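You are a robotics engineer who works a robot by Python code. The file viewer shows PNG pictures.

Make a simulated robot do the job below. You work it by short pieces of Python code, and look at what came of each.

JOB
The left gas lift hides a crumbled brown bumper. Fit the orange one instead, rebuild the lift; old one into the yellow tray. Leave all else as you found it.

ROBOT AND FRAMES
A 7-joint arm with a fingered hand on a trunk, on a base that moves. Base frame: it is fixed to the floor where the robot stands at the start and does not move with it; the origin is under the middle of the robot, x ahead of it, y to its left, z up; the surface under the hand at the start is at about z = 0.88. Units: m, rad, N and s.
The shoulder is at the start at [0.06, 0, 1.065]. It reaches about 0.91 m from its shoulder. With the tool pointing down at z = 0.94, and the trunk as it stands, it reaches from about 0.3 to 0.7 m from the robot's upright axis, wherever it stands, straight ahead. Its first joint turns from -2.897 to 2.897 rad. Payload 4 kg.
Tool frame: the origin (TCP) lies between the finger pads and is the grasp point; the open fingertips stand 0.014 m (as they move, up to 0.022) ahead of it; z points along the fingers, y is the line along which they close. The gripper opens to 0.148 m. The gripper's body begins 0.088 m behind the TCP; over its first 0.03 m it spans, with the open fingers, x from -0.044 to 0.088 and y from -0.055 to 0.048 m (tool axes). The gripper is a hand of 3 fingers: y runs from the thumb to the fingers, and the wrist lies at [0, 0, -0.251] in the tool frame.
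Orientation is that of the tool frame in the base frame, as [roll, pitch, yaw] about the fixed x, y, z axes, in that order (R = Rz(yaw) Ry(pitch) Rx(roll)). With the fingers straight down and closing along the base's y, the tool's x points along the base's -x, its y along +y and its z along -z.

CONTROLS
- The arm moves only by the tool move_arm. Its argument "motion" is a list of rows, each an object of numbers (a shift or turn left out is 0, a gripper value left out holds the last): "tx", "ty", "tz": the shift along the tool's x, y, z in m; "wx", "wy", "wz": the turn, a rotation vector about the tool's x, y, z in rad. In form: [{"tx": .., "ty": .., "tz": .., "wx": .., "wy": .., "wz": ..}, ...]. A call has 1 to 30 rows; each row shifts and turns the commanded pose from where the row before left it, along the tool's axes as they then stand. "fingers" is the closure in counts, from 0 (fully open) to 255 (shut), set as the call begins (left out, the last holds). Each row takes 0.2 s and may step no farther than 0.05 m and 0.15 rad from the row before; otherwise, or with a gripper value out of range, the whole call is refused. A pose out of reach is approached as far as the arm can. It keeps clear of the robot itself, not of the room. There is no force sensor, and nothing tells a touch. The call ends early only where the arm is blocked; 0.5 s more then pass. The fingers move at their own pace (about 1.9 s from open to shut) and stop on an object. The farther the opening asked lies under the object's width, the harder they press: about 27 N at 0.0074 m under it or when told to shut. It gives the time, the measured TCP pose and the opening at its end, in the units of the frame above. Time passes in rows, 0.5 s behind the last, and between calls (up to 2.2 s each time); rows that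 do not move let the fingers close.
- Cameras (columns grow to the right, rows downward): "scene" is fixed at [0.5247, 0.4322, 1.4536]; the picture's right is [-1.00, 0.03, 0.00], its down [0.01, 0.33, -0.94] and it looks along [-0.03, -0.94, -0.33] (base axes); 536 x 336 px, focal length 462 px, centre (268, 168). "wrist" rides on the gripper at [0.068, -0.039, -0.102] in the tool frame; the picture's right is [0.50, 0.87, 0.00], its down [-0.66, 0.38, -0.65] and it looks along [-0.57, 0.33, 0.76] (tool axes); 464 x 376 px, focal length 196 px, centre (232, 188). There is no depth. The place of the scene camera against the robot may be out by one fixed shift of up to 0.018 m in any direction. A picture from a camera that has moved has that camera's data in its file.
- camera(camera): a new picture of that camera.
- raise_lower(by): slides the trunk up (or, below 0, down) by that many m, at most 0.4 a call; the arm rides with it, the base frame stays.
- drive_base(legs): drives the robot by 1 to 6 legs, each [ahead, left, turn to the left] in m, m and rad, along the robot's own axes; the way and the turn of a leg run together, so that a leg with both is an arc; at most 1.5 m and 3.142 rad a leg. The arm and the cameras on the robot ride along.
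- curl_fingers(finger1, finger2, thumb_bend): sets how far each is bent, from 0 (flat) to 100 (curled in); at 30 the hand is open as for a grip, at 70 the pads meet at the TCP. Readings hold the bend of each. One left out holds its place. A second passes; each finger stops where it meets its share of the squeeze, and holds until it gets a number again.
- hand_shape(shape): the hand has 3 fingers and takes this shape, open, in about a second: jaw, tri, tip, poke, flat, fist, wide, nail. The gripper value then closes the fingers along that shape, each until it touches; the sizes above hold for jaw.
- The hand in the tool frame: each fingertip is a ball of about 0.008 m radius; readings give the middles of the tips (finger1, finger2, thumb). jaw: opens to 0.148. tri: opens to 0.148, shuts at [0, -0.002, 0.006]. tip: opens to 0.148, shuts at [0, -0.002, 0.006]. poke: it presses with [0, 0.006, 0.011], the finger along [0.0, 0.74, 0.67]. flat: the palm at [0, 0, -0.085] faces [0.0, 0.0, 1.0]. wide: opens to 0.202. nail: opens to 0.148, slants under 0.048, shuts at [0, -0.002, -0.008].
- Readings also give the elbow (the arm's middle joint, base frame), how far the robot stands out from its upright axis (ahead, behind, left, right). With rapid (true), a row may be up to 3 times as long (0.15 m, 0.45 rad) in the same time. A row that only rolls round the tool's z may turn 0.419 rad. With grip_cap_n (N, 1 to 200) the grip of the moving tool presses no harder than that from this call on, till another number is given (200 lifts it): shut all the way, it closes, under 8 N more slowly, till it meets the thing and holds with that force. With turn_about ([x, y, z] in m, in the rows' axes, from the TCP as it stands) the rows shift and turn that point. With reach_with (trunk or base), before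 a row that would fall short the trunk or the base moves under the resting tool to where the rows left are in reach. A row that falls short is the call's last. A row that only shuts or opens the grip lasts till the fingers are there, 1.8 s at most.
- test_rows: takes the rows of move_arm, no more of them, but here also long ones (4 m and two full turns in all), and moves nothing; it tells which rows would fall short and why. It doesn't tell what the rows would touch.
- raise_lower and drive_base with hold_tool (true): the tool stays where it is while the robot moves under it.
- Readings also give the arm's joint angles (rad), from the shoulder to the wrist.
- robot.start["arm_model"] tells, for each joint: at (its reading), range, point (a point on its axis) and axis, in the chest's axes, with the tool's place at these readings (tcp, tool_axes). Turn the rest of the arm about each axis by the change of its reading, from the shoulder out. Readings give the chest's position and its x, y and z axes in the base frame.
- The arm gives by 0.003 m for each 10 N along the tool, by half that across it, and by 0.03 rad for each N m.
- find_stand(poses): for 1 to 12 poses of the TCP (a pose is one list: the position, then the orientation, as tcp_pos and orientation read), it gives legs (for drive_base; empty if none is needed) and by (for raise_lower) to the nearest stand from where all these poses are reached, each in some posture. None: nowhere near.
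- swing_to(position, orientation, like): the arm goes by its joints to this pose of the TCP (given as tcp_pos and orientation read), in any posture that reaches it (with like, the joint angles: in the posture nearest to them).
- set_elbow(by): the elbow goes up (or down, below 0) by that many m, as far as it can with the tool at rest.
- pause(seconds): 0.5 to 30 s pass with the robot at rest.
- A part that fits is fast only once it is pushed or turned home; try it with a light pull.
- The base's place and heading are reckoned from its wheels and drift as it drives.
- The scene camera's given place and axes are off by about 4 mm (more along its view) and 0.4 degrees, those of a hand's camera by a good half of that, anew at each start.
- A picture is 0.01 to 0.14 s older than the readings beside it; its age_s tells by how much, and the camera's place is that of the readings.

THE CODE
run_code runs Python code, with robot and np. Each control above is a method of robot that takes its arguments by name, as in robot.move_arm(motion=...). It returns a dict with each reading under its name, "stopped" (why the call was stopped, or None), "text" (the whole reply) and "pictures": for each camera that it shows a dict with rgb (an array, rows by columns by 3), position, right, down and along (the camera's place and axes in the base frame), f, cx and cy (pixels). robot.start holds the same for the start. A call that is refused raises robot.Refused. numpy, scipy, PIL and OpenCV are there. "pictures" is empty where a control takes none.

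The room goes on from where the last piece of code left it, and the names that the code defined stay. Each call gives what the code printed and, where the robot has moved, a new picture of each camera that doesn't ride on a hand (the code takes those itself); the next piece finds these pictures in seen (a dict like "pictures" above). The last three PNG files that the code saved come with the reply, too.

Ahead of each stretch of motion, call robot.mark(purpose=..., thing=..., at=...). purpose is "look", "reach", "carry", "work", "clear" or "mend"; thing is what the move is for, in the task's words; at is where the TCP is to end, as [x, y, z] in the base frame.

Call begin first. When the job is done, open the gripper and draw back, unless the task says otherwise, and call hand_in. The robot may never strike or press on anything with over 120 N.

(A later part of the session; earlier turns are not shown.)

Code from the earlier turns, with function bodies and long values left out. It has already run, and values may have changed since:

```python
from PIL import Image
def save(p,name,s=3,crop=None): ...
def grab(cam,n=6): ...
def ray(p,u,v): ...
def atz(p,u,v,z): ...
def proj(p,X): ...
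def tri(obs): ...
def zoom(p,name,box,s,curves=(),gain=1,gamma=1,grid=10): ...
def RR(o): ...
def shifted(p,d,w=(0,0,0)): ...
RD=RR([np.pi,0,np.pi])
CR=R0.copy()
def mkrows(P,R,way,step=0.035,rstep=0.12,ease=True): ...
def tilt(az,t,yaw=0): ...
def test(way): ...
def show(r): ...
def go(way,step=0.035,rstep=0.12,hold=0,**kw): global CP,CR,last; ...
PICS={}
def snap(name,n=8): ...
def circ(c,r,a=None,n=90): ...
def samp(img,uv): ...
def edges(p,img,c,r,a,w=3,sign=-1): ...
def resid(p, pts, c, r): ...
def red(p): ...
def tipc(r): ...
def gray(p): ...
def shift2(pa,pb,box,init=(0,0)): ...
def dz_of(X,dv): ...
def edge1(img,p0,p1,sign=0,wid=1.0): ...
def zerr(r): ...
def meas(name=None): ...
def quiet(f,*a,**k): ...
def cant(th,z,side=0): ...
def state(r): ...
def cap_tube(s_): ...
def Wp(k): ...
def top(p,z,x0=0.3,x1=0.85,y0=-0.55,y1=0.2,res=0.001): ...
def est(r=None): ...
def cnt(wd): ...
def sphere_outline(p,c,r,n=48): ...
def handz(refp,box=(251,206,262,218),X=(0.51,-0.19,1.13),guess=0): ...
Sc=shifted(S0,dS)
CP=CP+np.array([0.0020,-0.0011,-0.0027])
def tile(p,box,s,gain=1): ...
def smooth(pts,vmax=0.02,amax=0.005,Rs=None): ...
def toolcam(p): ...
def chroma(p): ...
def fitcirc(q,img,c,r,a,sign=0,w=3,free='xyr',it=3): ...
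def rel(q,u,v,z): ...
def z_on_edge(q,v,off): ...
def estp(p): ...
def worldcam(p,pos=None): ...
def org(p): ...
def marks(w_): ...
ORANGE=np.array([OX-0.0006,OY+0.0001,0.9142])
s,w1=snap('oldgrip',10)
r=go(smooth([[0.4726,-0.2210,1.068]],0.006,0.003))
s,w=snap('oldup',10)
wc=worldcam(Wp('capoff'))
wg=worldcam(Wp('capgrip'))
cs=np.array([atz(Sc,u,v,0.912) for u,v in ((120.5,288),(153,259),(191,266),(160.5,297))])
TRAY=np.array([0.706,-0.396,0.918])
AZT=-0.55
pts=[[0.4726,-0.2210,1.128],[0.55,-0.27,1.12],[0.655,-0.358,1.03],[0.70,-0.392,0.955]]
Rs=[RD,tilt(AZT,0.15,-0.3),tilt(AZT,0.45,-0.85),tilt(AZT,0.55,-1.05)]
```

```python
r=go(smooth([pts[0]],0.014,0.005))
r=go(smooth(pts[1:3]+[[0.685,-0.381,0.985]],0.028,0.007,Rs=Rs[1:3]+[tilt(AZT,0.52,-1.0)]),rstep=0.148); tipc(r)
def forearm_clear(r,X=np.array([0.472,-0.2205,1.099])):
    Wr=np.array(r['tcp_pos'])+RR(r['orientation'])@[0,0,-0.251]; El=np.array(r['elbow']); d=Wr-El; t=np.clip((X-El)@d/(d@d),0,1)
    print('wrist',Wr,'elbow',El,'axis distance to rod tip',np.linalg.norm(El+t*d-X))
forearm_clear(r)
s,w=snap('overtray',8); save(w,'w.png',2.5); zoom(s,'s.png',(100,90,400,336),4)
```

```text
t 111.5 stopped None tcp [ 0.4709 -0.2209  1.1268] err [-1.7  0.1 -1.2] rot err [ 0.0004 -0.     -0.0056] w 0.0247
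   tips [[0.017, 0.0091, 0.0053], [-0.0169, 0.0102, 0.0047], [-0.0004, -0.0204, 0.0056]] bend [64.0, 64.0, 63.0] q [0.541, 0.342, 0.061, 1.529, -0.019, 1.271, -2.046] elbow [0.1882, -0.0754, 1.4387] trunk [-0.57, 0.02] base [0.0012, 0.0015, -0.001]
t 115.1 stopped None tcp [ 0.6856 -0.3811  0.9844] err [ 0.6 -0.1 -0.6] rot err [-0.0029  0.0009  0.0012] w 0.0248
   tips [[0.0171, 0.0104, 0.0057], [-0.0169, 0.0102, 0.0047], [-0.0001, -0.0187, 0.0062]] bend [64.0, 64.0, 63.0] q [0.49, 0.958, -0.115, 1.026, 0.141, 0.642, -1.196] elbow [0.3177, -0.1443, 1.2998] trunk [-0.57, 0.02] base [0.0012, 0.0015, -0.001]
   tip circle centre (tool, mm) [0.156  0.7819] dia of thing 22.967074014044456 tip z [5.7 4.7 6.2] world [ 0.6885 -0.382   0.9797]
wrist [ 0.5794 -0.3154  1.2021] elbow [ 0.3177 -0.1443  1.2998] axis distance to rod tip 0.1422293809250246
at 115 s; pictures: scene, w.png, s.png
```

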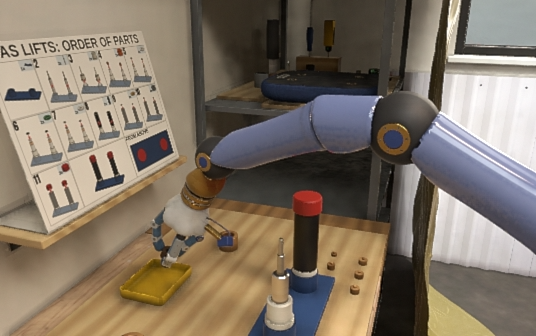

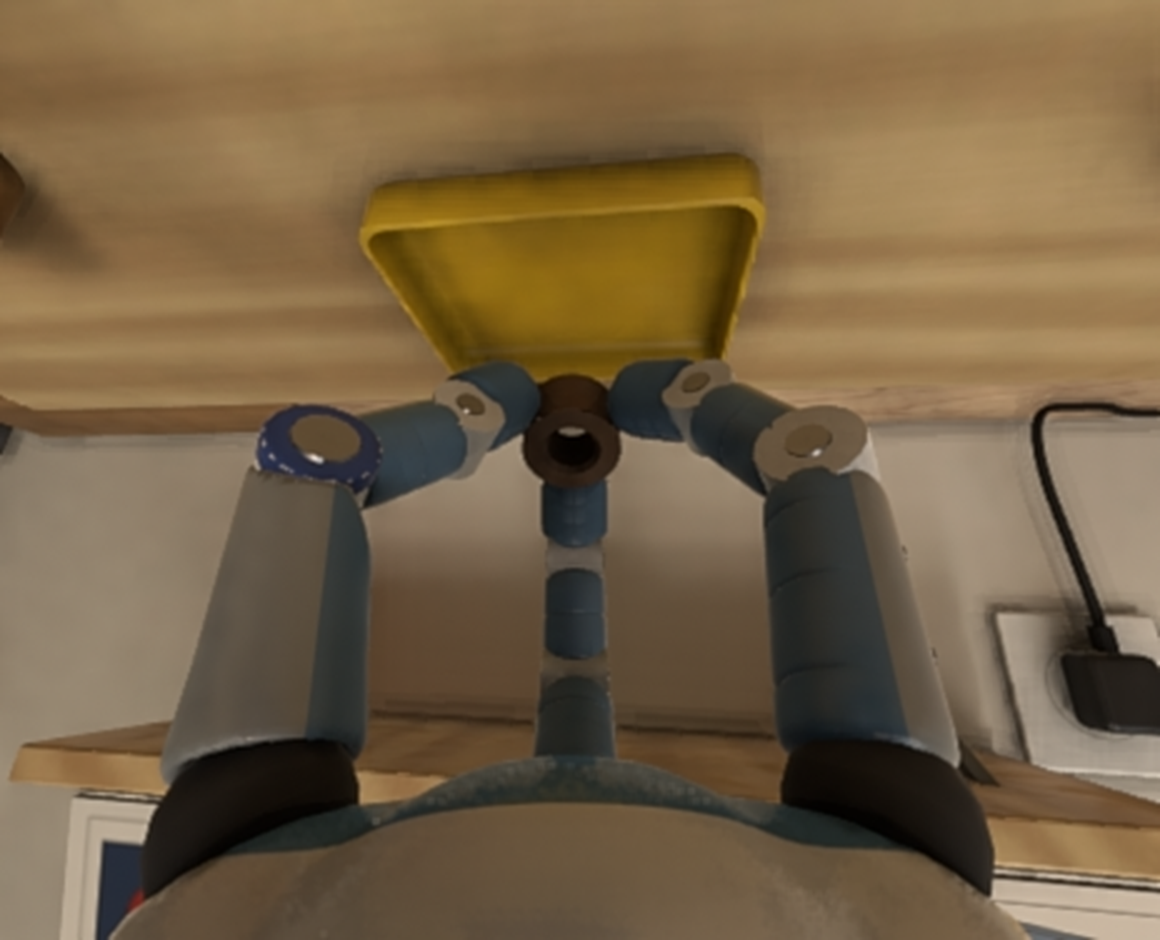

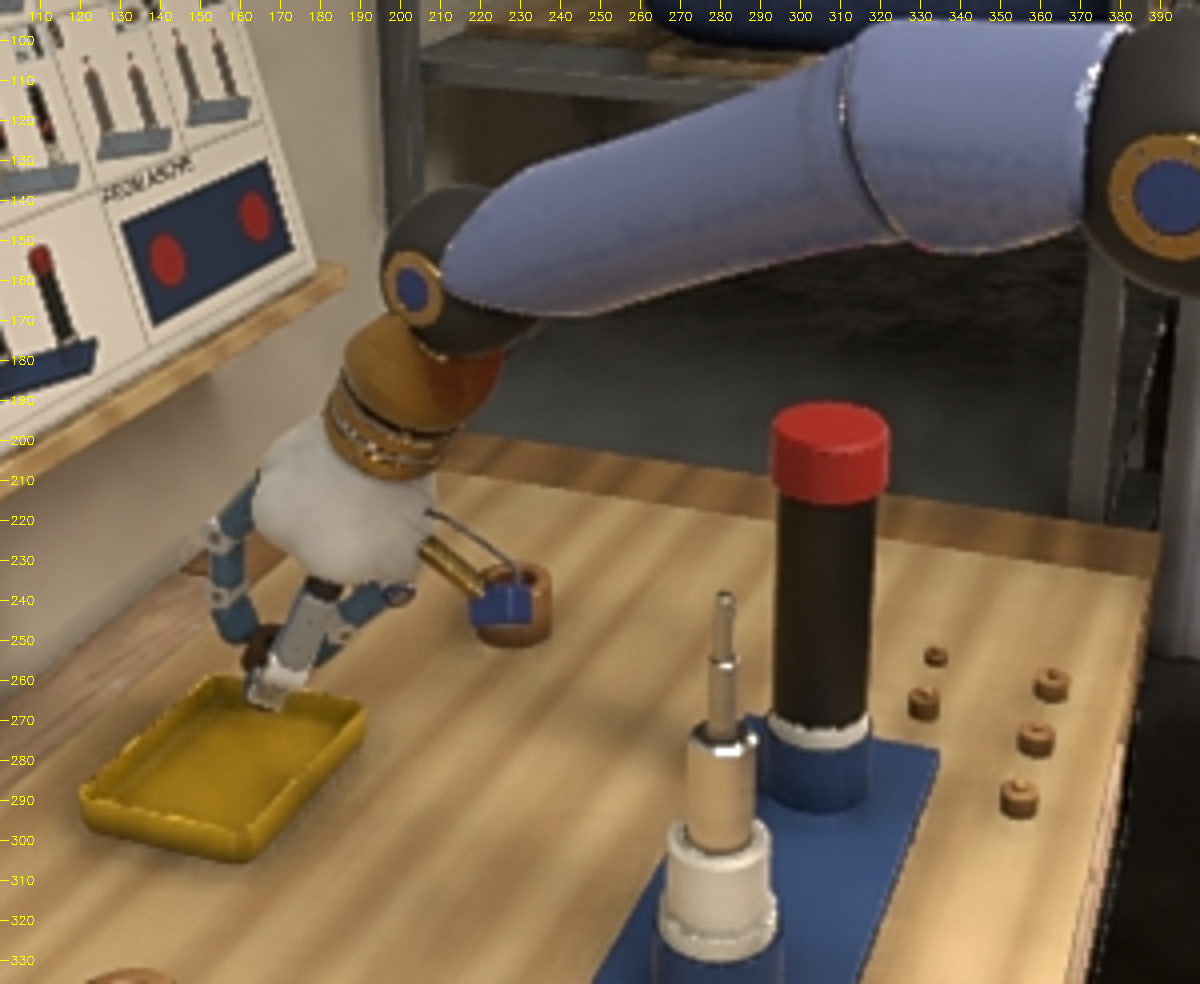

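```python
for z in (0.908,0.912): print(z,atz(w,146,93,z),atz(w,305,83,z),atz(Sc,191,266,z),atz(Sc,161,297,z))
print('bottom corners',atz(w,150,75,0.89),atz(w,299,62,0.89))
RT=tilt(AZT,0.52,-1.05)
r=go(smooth([[0.704,-0.395,0.955],[0.707,-0.397,0.921]],0.016,0.005,Rs=[RT,RT])); tipc(r); forearm_clear(r)
s,w=snap('intray',8); zoom(w,'w.png',(100,80,360,240),5,gain=1.4); zoom(s,'s.png',(110,220,240,320),9,gain=1.2)
```

```text
0.908 [ 0.6598 -0.4521  0.908 ] [ 0.7068 -0.3311  0.908 ] [ 0.6545 -0.4601  0.908 ] [ 0.6983 -0.3465  0.908 ]
0.912 [ 0.6574 -0.4481  0.912 ] [ 0.7029 -0.3308  0.912 ] [ 0.6534 -0.4534  0.912 ] [ 0.6969 -0.3407  0.912 ]
bottom corners [ 0.6585 -0.4503  0.89  ] [ 0.7021 -0.3334  0.89  ]
t 116.8 stopped None tcp [ 0.7068 -0.397   0.9207] err [-0.2 -0.  -0.3] rot err [ 0.0017 -0.0029 -0.0011] w 0.0245
   tips [[0.0166, 0.0093, 0.0049], [-0.0169, 0.0102, 0.0047], [-0.0007, -0.0201, 0.0061]] bend [64.0, 64.0, 63.0] q [0.508, 1.157, -0.112, 0.836, 0.155, 0.632, -1.147] elbow [0.3397, -0.1589, 1.2369] trunk [-0.57, 0.02] base [0.0012, 0.0015, -0.001]
   tip circle centre (tool, mm) [-0.4246 -0.4721] dia of thing 23.259712063348864 tip z [4.9 4.7 6.1] world [ 0.7088 -0.3989  0.9162]
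wrist [ 0.5999 -0.3321  1.1383] elbow [ 0.3397 -0.1589  1.2369] axis distance to rod tip 0.09082717089946502
at 117 s; pictures: scene, w.png, s.png
```

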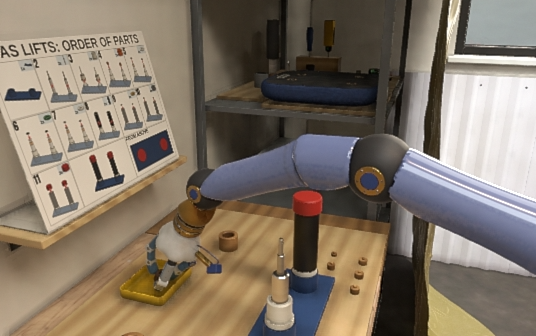

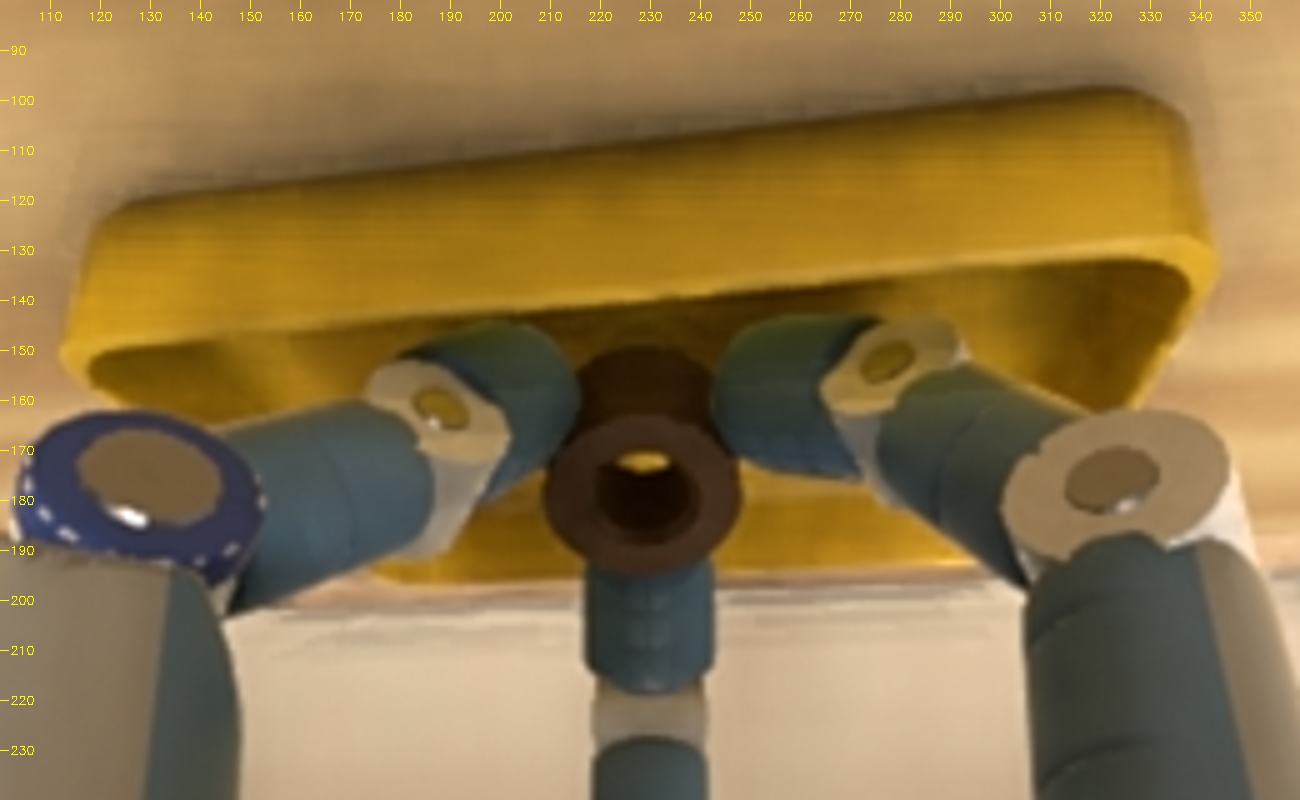

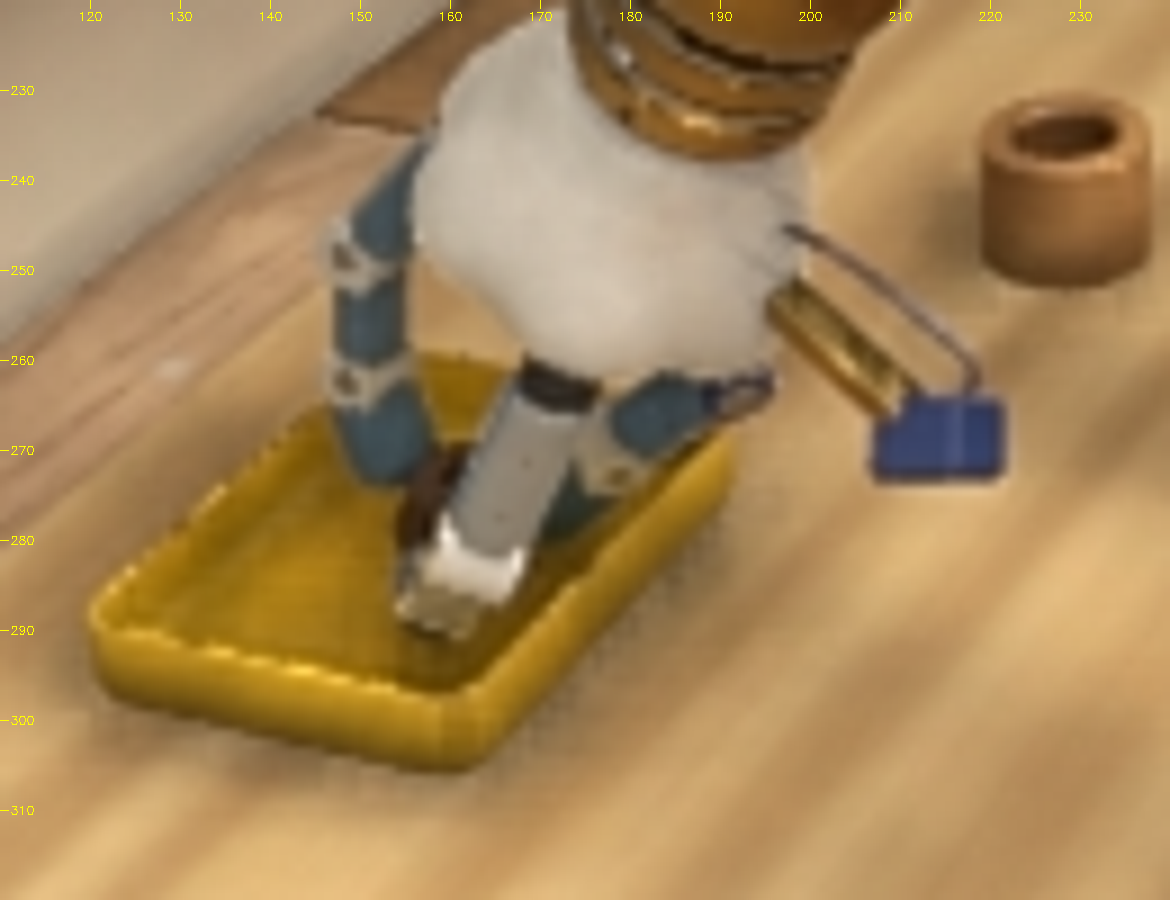

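```python
r=go([([0.714,-0.400,0.916],RT,0.004)]); print(est()-CP); tipc(r)
robot.mark(purpose='clear',thing='crumbled brown bumper',at=[0.70,-0.39,0.97])
r=go([],hold=3,fingers=cnt(0.040)); tipc(r)
s,w1=snap('traydrop',8)
r=go(smooth([[0.712,-0.399,0.94],[0.69,-0.38,0.99]],0.02,0.006,Rs=[RT,RT]))
s,w=snap('trayleft',8); zoom(w1,'c.png',(150,110,310,220),6,gain=1.4); zoom(w,'w.png',(120,50,340,200),5,gain=1.4); zoom(s,'s.png',(110,220,240,320),8,gain=1.2)
```

```text
t 117.6 stopped None tcp [ 0.7135 -0.3989  0.9162] err [-0.5  1.1  0.2] rot err [ 0.0009 -0.0013 -0.002 ] w 0.0245
   tips [[0.0166, 0.0093, 0.0049], [-0.0169, 0.0102, 0.0047], [-0.0007, -0.0201, 0.0061]] bend [64.0, 64.0, 63.0] q [0.508, 1.203, -0.115, 0.757, 0.154, 0.665, -1.136] elbow [0.3443, -0.1656, 1.2226] trunk [-0.57, 0.02] base [0.0012, 0.0015, -0.001]
[-0.0001  0.0002  0.0002]
   tip circle centre (tool, mm) [-0.4246 -0.4721] dia of thing 23.259712063348864 tip z [4.9 4.7 6.1] world [ 0.7155 -0.4009  0.9117]
t 119.5 stopped None tcp [ 0.7128 -0.4007  0.917 ] err [-1.2 -0.7  1. ] rot err [-0.0014 -0.0034 -0.0006] w 0.0385
   tips [[0.0232, 0.0133, 0.0055], [-0.0226, 0.0135, 0.0063], [0.0, -0.0273, 0.0069]] bend [60.0, 60.0, 59.0] q [0.508, 1.199, -0.117, 0.761, 0.152, 0.663, -1.136] elbow [0.3462, -0.162, 1.2223] trunk [-0.57, 0.02] base [0.0012, 0.0015, -0.001]
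   tip circle centre (tool, mm) [ 0.2393 -0.5082] dia of thing 37.58583305834046 tip z [5.5 6.3 6.9] world [ 0.7149 -0.4024  0.9114]
t 121.4 stopped None tcp [ 0.689  -0.3811  0.9905] err [-1.  -1.1  0.5] rot err [-0.0006 -0.005   0.0003] w 0.0395
   tips [[0.0232, 0.0139, 0.0056], [-0.0243, 0.0137, 0.0057], [0.0003, -0.0275, 0.0059]] bend [59.0, 59.0, 59.0] q [0.49, 0.965, -0.115, 1.002, 0.141, 0.658, -1.138] elbow [0.3177, -0.1454, 1.2971] trunk [-0.57, 0.02] base [0.0012, 0.0015, -0.001]
at 121 s; pictures: scene, c.png, w.png, s.png
```

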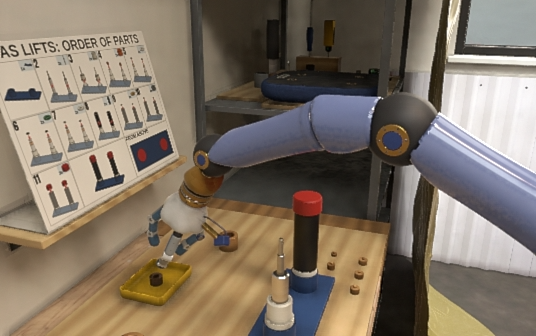

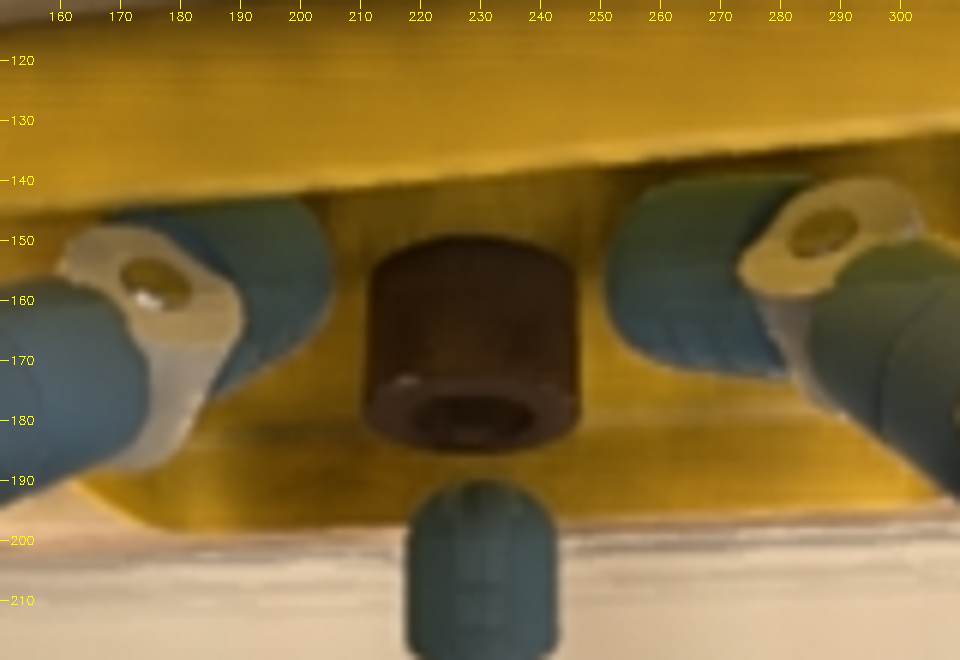

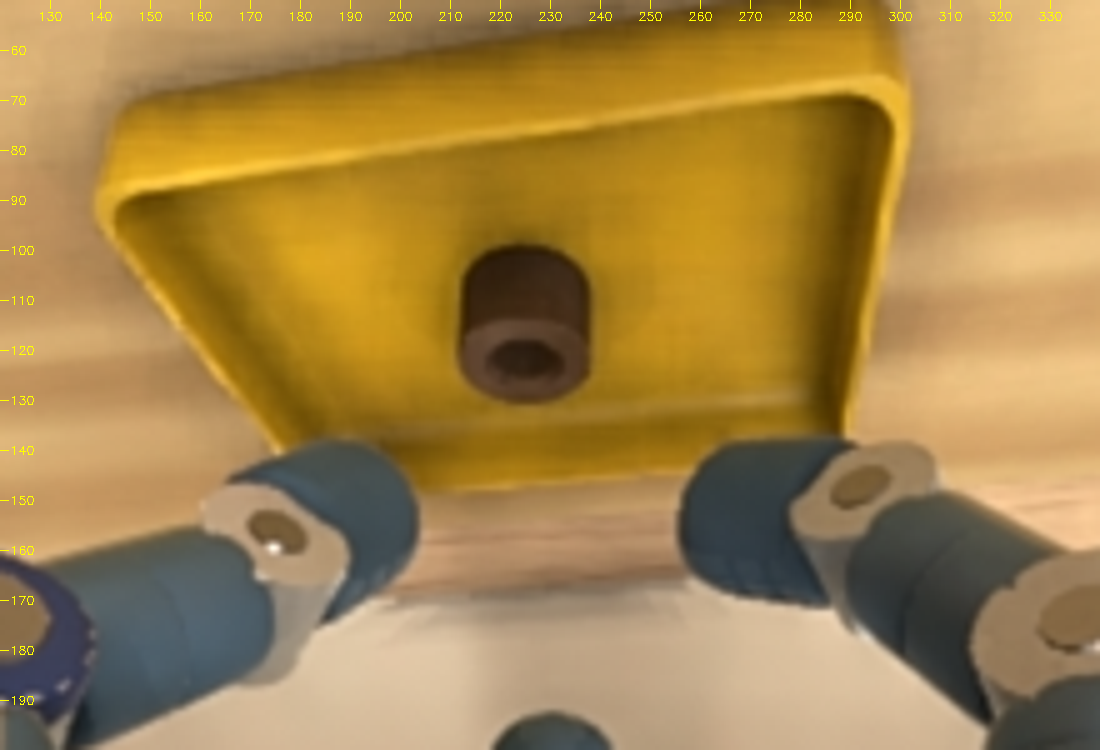

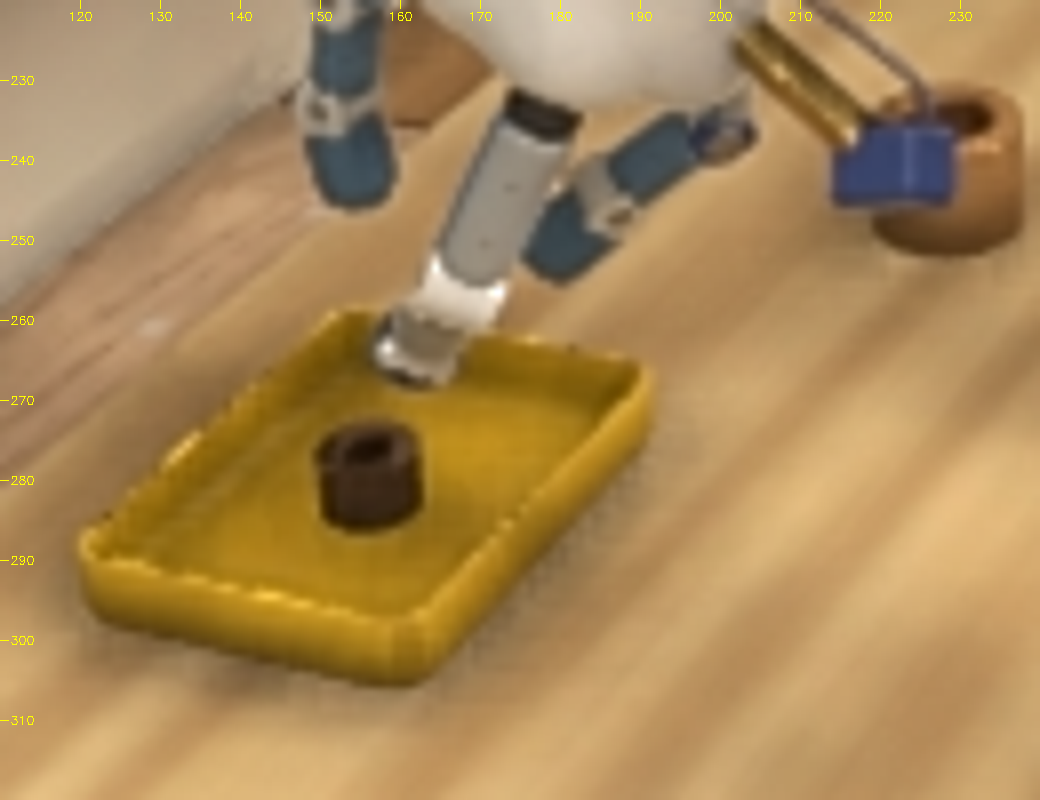

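```python
robot.mark(purpose='reach',thing='orange bumper with the washers and bearing on it',at=[0.541,-0.123,0.91])
way=smooth([[0.63,-0.31,1.085],[0.568,-0.19,1.105],[0.543,-0.127,1.06],[ORANGE[0],ORANGE[1],0.965]],0.032,0.008,Rs=[tilt(AZT,0.27,-0.55),RD,RD,RD])
rows,_,_=mkrows(CP,CR,way,rstep=0.148); print(len(rows),robot.test_rows(motion=rows)['text'])
r=go(way,rstep=0.148,fingers=cnt(0.044)); print(est(),(est()-CP)*1000)
s,w=snap('preorange',12); w0=Wp('stackleft')
print(estp(w0),estp(w),shift2(w0,w,(212,115,248,162)))
zoom(w,'w.png',(200,105,260,175),13,gain=1.2)
```

```text
18 every row is in reach
fingertips at the last pose, as now bent (base frame): [[0.517, -0.109, 0.959], [0.565, -0.109, 0.959], [0.54, -0.151, 0.959]]
t 125.5 stopped None tcp [ 0.5403 -0.1229  0.9647] err [-0.5  0.1 -0.3] rot err [ 0.0036 -0.001  -0.0006] w 0.0433
   tips [[0.0253, 0.0144, 0.0057], [-0.0257, 0.015, 0.006], [0.0009, -0.0295, 0.0059]] bend [58.0, 58.0, 58.0] q [0.314, 0.606, 0.084, 1.649, -0.058, 0.89, -1.78] elbow [0.27, -0.0644, 1.3914] trunk [-0.57, 0.02] base [0.0012, 0.0015, -0.001]
[ 0.5405 -0.1228  0.9647] [-0.35  0.15 -0.3 ]
[ 0.5405 -0.1223  0.9657] [ 0.5405 -0.1228  0.9647] [-0.4506  1.5125]
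at 125 s; pictures: scene, w.png
```

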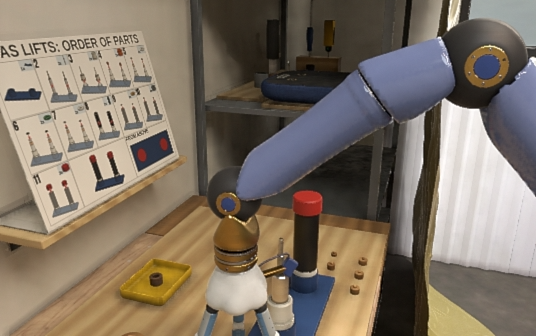

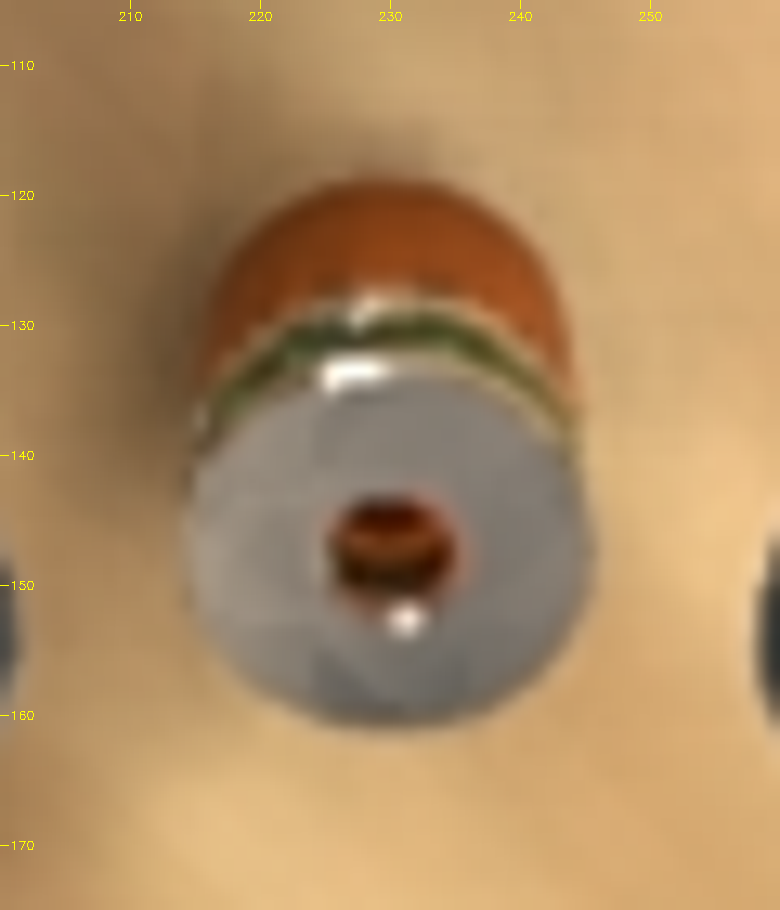

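```python
r=go(smooth([[ORANGE[0],ORANGE[1],0.9072]],0.016,0.005)); print(est(),(est()-CP)*1000)
s,w=snap('orangeA',12)
q=toolcam(w); ze=0.9165+0.0045-est()[2]
x2,sd,e=fitcirc(q,gray(w),[0,0,ze],0.0128,np.radians(30)+np.r_[np.linspace(0.75,1.6,15),-np.linspace(0.75,1.6,15)],sign=0,free='xyr'); print(x2*1000,sd)
zoom(w,'w.png',(195,135,265,220),11,[proj(q,circ(x2[:3],x2[3]))],gain=1.2)
```

```text
t 127.1 stopped None tcp [ 0.5391 -0.1223  0.9079] err [-1.7  0.7  0.7] rot err [ 0.0036 -0.001  -0.0006] w 0.0433
   tips [[0.0253, 0.0144, 0.0057], [-0.0257, 0.015, 0.006], [0.0009, -0.0295, 0.0059]] bend [58.0, 58.0, 58.0] q [0.312, 0.703, 0.08, 1.679, -0.07, 0.761, -1.772] elbow [0.2945, -0.0741, 1.3661] trunk [-0.57, 0.02] base [0.0012, 0.0015, -0.001]
[ 0.5393 -0.1229  0.9078] [-1.5   0.05  0.65]
[ 2.0523  0.8225 13.15   12.8844] 0.24233059528148765
at 127 s; pictures: scene, w.png
```

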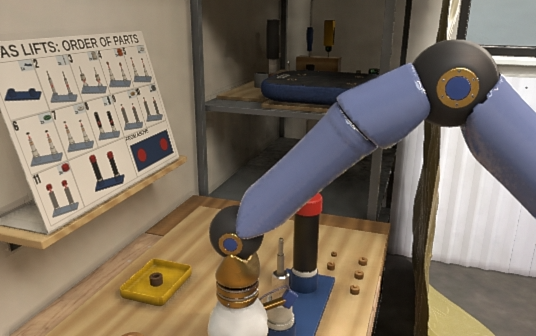

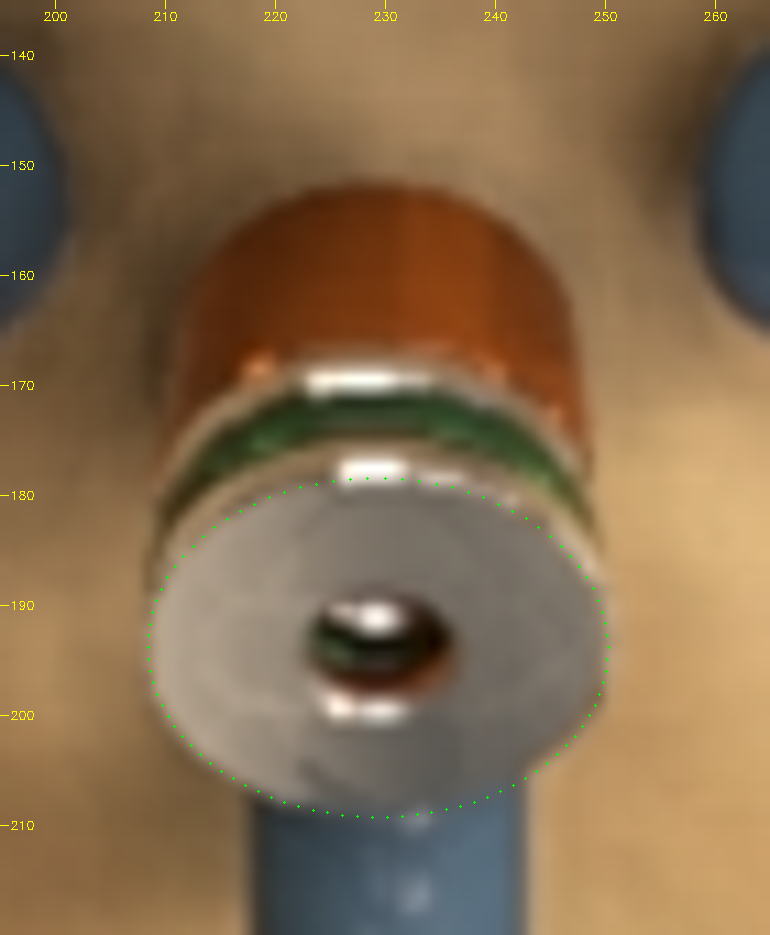

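```python
def stackfit(w_,ze,c0=(0,0)):
    q=toolcam(w_); x2,sd,e=fitcirc(q,gray(w_),[c0[0],c0[1],ze],0.0128,np.radians(30)+np.r_[np.linspace(0.75,1.6,15),-np.linspace(0.75,1.6,15)],sign=0,free='xyr'); print('   stack top',x2*1000,sd); return q,x2
r=go([([ORANGE[0]+0.0016,ORANGE[1]+0.0005,0.9072],RD)]); w=grab('wrist',8); stackfit(w,ze)
r=go([],hold=5,fingers=cnt(0.021),grip_cap_n=3); tipc(r); print(est())
s,w=snap('orangeB',12); q,x2=stackfit(w,ze)
zoom(w,'w.png',(195,135,265,220),11,gain=1.3)
```

```text
t 127.5 stopped None tcp [ 0.541  -0.1218  0.9072] err [-1.4  0.7  0. ] rot err [ 0.0036 -0.003  -0.0006] w 0.0433
   tips [[0.0253, 0.0144, 0.0057], [-0.0257, 0.015, 0.006], [0.0009, -0.0295, 0.0059]] bend [58.0, 58.0, 58.0] q [0.309, 0.709, 0.082, 1.67, -0.072, 0.764, -1.768] elbow [0.2974, -0.072, 1.3686] trunk [-0.57, 0.02] base [0.0012, 0.0015, -0.001]
   stack top [-0.0046  0.2724 13.15   12.8604] 0.24767668029524878
t 129.4 stopped None tcp [ 0.5407 -0.1219  0.9074] err [-1.7  0.6  0.2] rot err [ 0.0036 -0.003  -0.0006] w 0.0256
   tips [[0.0172, 0.0102, 0.0053], [-0.0156, 0.0089, 0.0048], [0.0001, -0.02, 0.0042]] bend [64.0, 65.0, 63.0] q [0.309, 0.707, 0.08, 1.672, -0.072, 0.764, -1.768] elbow [0.2974, -0.072, 1.3686] trunk [-0.57, 0.02] base [0.0012, 0.0015, -0.001]
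   tip circle centre (tool, mm) [ 1.2056 -0.6848] dia of thing 22.693596725337642 tip z [5.3 4.8 4.2] world [ 0.5395 -0.1226  0.9026]
[ 0.541  -0.1218  0.9075]
   stack top [-0.2086 -0.4476 13.15   13.0146] 0.23011092045928105
at 129 s; pictures: scene, w.png
```

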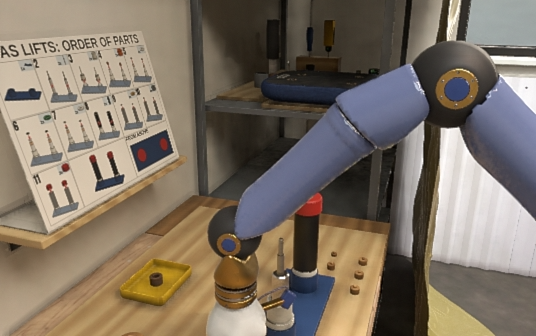

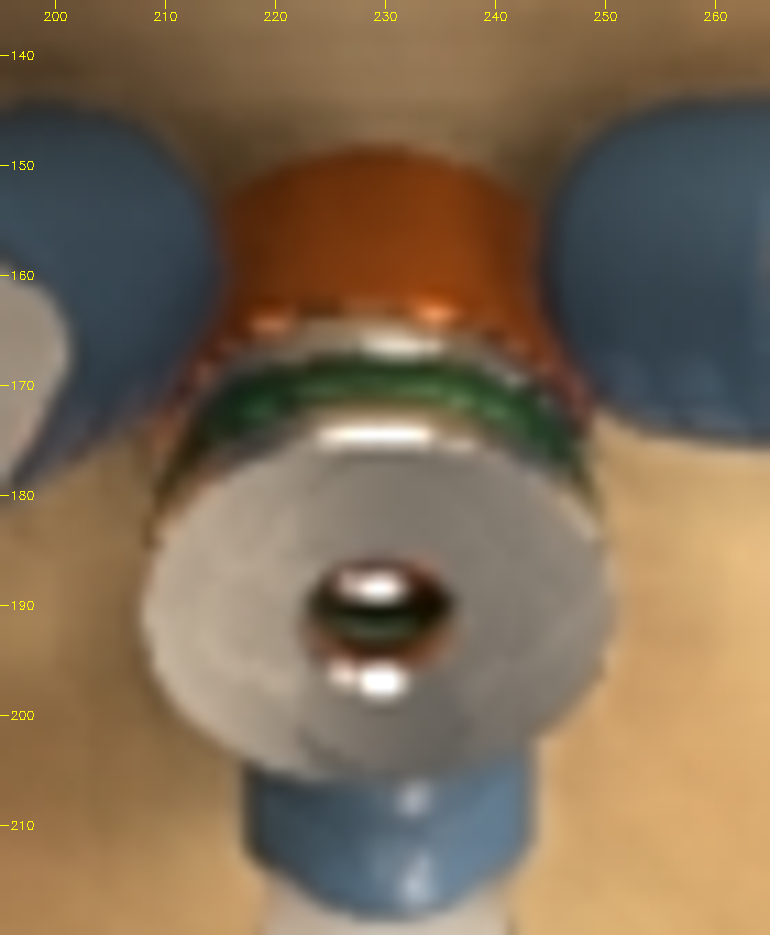

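```python
robot.mark(purpose='carry',thing='orange bumper with washers and bearing, onto the rod',at=[0.4724,-0.2205,1.051])
r=go(smooth([[0.5424,-0.1225,0.93]],0.008,0.003)); w=grab('wrist',8); stackfit(w,ze)
r=go(smooth([[0.541,-0.126,1.06],[0.525,-0.15,1.122],[0.49,-0.197,1.134],[0.4726,-0.2205,1.131]],0.018,0.003)); tipc(r); print(est(),(est()-CP)*1000)
s,w=snap('overrod1',14); q,x2=stackfit(w,ze)
zoom(w,'w.png',(195,115,265,220),10,gain=1.3); zoom(s,'s.png',(256,200,306,270),14)
```

```text
t 130.9 stopped None tcp [ 0.5417 -0.122   0.9303] err [-0.7  0.5  0.3] rot err [ 0.0036 -0.003  -0.0006] w 0.0253
   tips [[0.0172, 0.0102, 0.0053], [-0.0156, 0.0089, 0.0048], [-0.0003, -0.0197, 0.0053]] bend [64.0, 64.0, 63.0] q [0.316, 0.667, 0.087, 1.665, -0.068, 0.812, -1.772] elbow [0.2882, -0.0705, 1.3756] trunk [-0.57, 0.02] base [0.0012, 0.0015, -0.001]
   stack top [-0.1975 -0.6614 13.15   12.8021] 0.4514107677498668
t 135.8 stopped None tcp [ 0.4722 -0.2209  1.1321] err [-0.4 -0.4  1.1] rot err [ 0.0036 -0.003  -0.0006] w 0.0253
   tips [[0.0172, 0.0102, 0.0053], [-0.0159, 0.0103, 0.0045], [-0.0006, -0.0206, 0.0045]] bend [64.0, 64.0, 63.0] q [0.515, 0.342, 0.028, 1.518, -0.005, 1.283, -2.059] elbow [0.1892, -0.0744, 1.4413] trunk [-0.57, 0.02] base [0.0012, 0.0015, -0.001]
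   tip circle centre (tool, mm) [ 0.6167 -0.7597] dia of thing 23.755201597158756 tip z [5.3 4.5 4.5] world [ 0.4716 -0.2216  1.1273]
[ 0.4722 -0.2208  1.1311] [-0.4 -0.3  0.1]
   stack top [-0.054   0.5109 13.15   12.8324] 0.7710950795565031
at 136 s; pictures: scene, w.png, s.png
```

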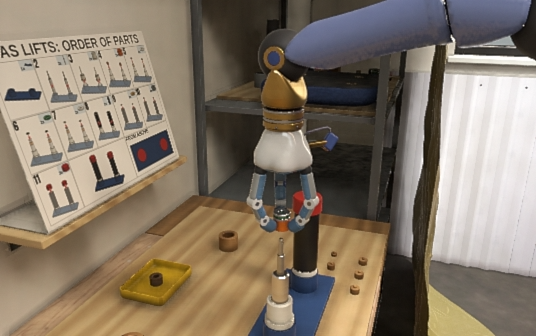

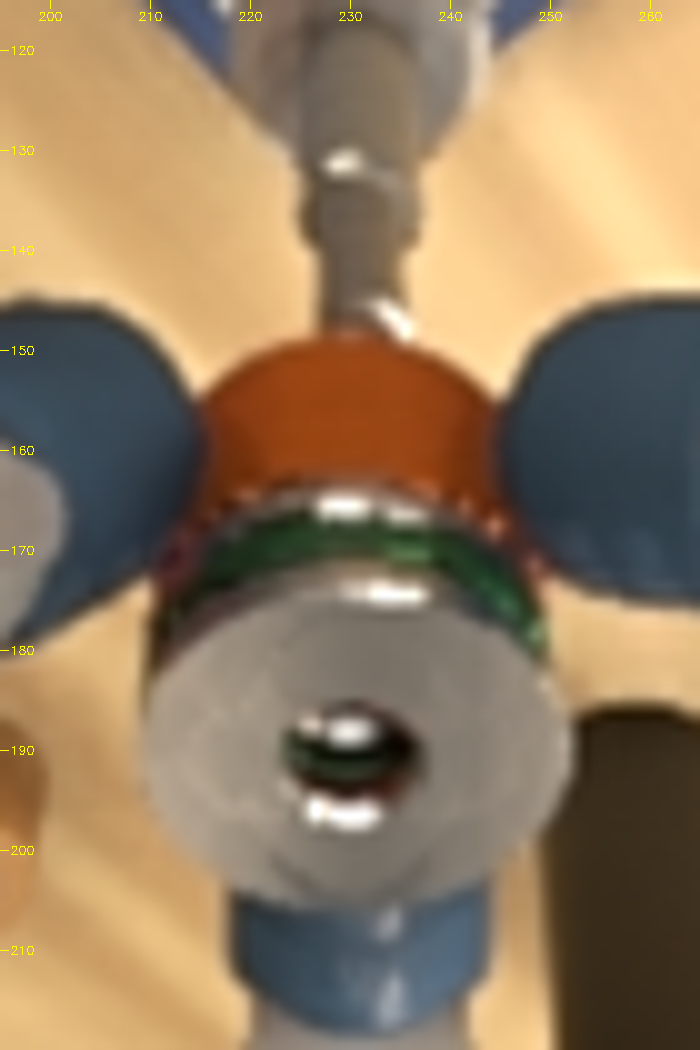

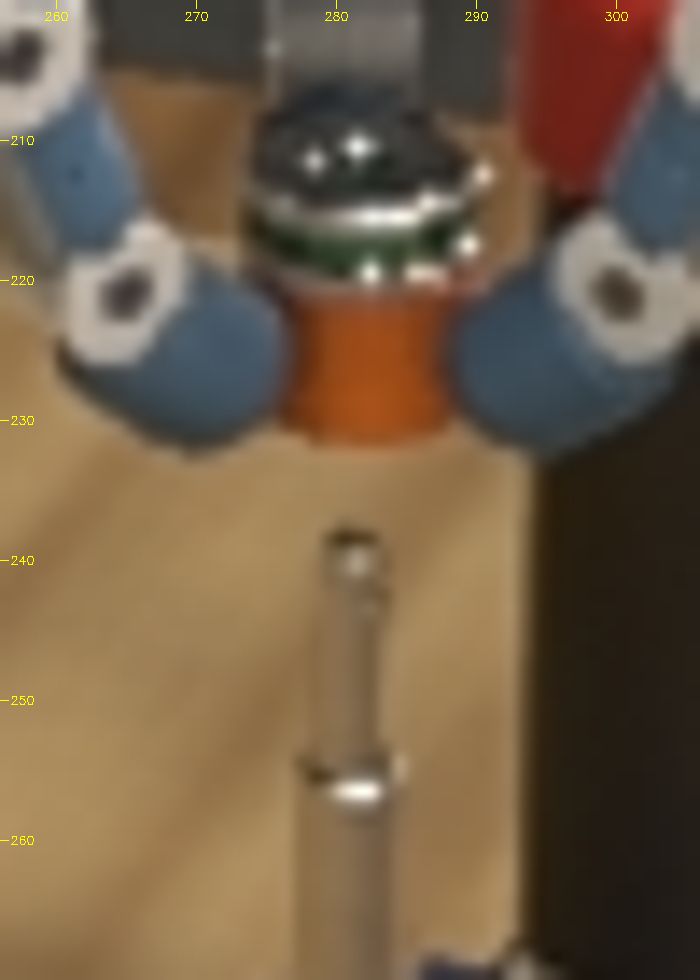

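```python
RX,RY=0.4734,-0.2195
r=go(smooth([[RX,RY,1.122],[RX,RY,1.103]],0.005,0.002)); tipc(r); print(est(),(est()-CP)*1000)
s,w=snap('overrod2',14); q,x2=stackfit(w,ze)
zoom(w,'w.png',(195,115,265,220),10,gain=1.3); zoom(s,'s.png',(261,215,301,280),16)
```

```text
t 137.7 stopped None tcp [ 0.4735 -0.2199  1.1027] err [ 0.1 -0.4 -0.3] rot err [ 0.0036 -0.001  -0.0006] w 0.0253
   tips [[0.0172, 0.0102, 0.0053], [-0.0159, 0.0103, 0.0045], [-0.0006, -0.0206, 0.0045]] bend [64.0, 64.0, 63.0] q [0.513, 0.363, 0.03, 1.58, -0.007, 1.201, -2.054] elbow [0.1943, -0.0735, 1.4391] trunk [-0.57, 0.02] base [0.0012, 0.0015, -0.001]
   tip circle centre (tool, mm) [ 0.6167 -0.7597] dia of thing 23.755201597158756 tip z [5.3 4.5 4.5] world [ 0.4729 -0.2206  1.0979]
[ 0.4734 -0.2204  1.1027] [ 0.   -0.9  -0.25]
   stack top [-0.9699 -0.2809 13.15   13.2048] 0.6539680256856479
at 138 s; pictures: scene, w.png, s.png
```

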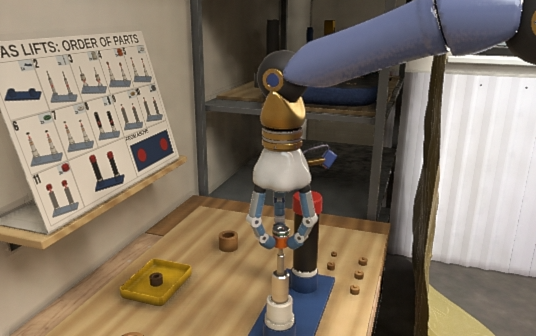

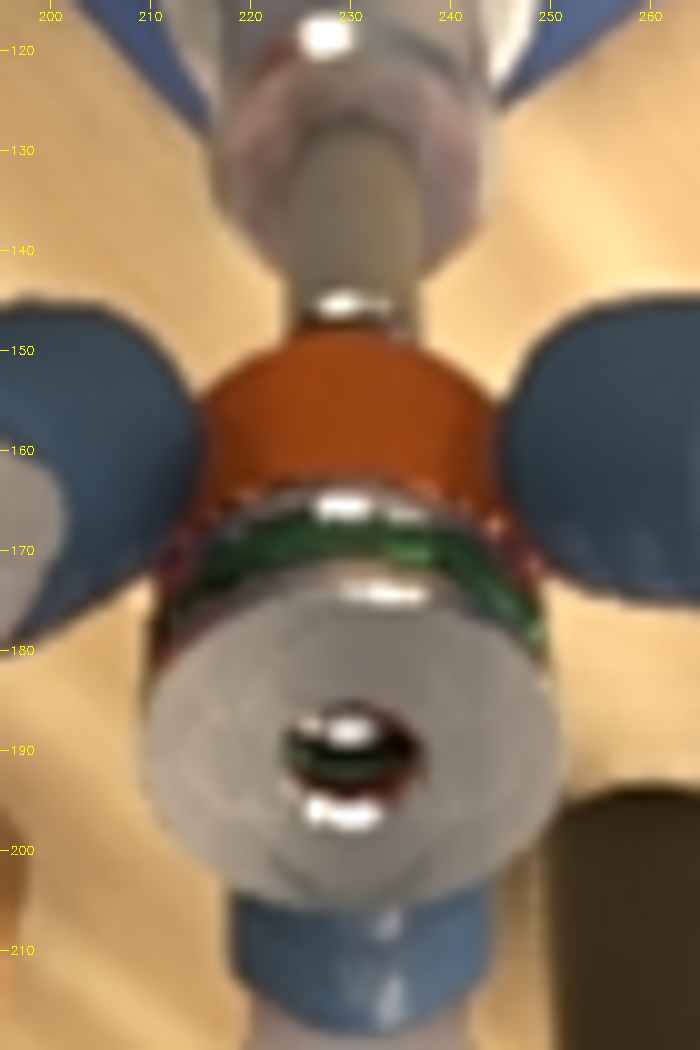

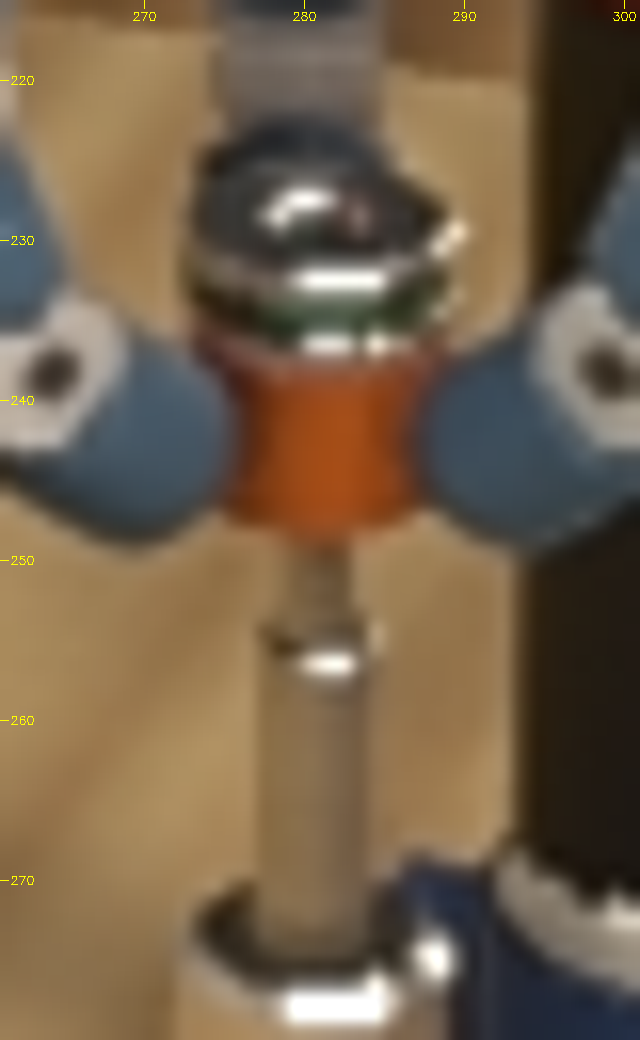

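```python
wref=w; ims=[]; RX-=0.0002
for z in (1.095,1.090,1.084):
    r=quiet(go,[([RX,RY,z],RD,0.002)]); w=grab('wrist',8); d=shift2(wref,w,(211,196,250,209)); print(z,est(),d); ims.append(tile(w,(205,145,255,212),8,1.3))
    if np.abs(d).max()>1.5: break
Image.fromarray(np.hstack(ims)).save('w.png')
s,w=snap('thread1',8); zoom(s,'s.png',(261,220,301,285),14)
```

```text
1.095 [ 0.4736 -0.2197  1.0933] [ 0.05   -0.3224]
1.09 [ 0.4745 -0.2191  1.0889] [ 0.1408 -1.2783]
1.084 [ 0.4729 -0.2198  1.0832] [ 0.0618 -0.6455]
at 141 s; pictures: scene, w.png, s.png
```

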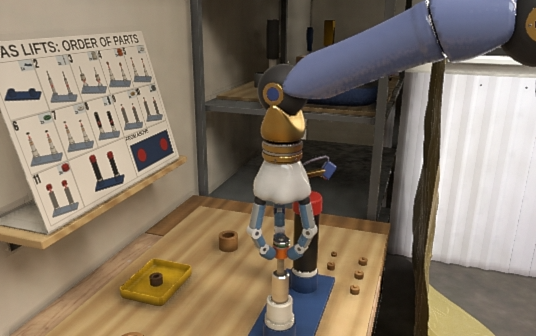

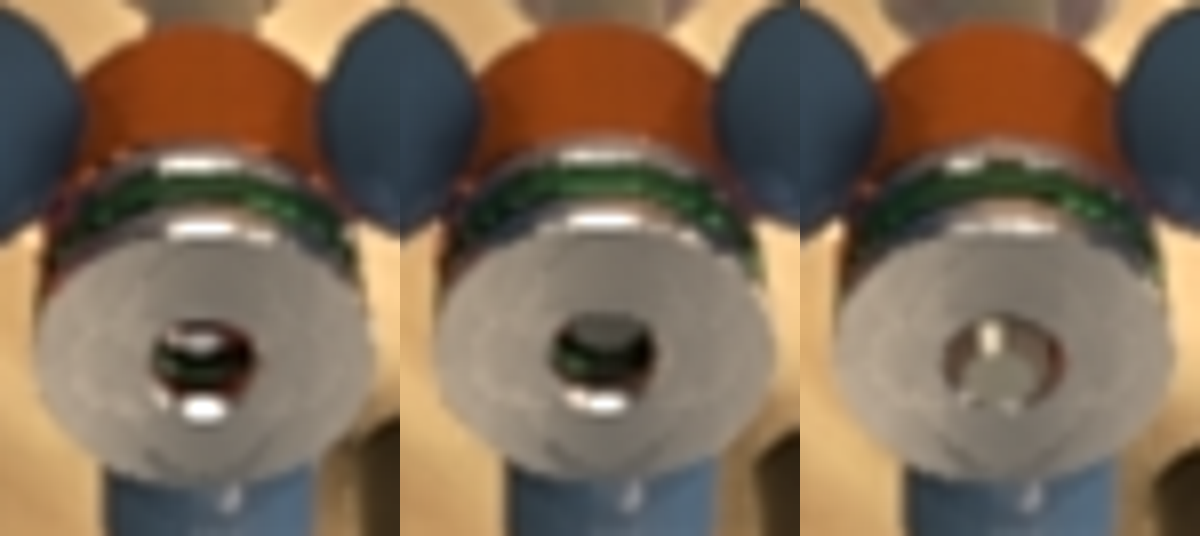

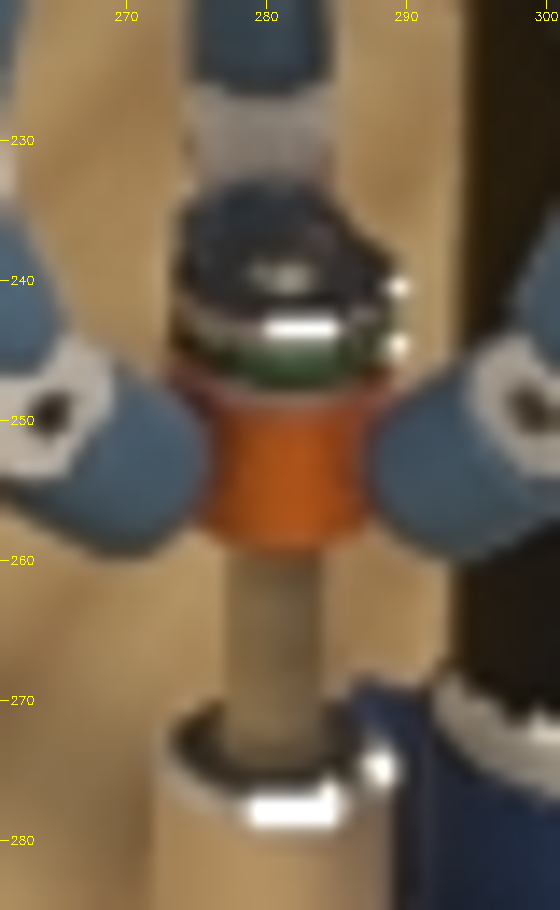

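```python
r=go(smooth([[RX-0.0003,RY-0.0003,1.0495]],0.006,0.002)); tipc(r); print(est(),(est()-CP)*1000)
s,w=snap('seated',10)
ims=[tile(PICS['tubecarry'][0],(266,232,296,292),14),tile(s,(266,232,296,292),14)]; Image.fromarray(np.hstack(ims)).save('s.png')
ims=[tile(Wp('oldgrip'),(200,135,260,235),8,1.3),tile(w,(200,135,260,235),8,1.3)]; Image.fromarray(np.hstack(ims)).save('w.png')
```

```text
t 143.1 stopped None tcp [ 0.4728 -0.2193  1.05  ] err [-0.1  0.5  0.5] rot err [ 0.0036 -0.003  -0.0006] w 0.0252
   tips [[0.0172, 0.0102, 0.0053], [-0.016, 0.0103, 0.0064], [-0.0006, -0.0206, 0.0045]] bend [64.0, 64.0, 63.0] q [0.513, 0.415, 0.03, 1.672, -0.01, 1.056, -2.053] elbow [0.208, -0.0819, 1.4259] trunk [-0.57, 0.02] base [0.0012, 0.0015, -0.001]
   tip circle centre (tool, mm) [ 0.5669 -0.7309] dia of thing 23.806704706167054 tip z [5.3 6.4 4.5] world [ 0.4722 -0.22    1.0446]
[ 0.4733 -0.2192  1.0497] [0.35 0.55 0.2 ]
at 143 s; pictures: scene, s.png, w.png
```

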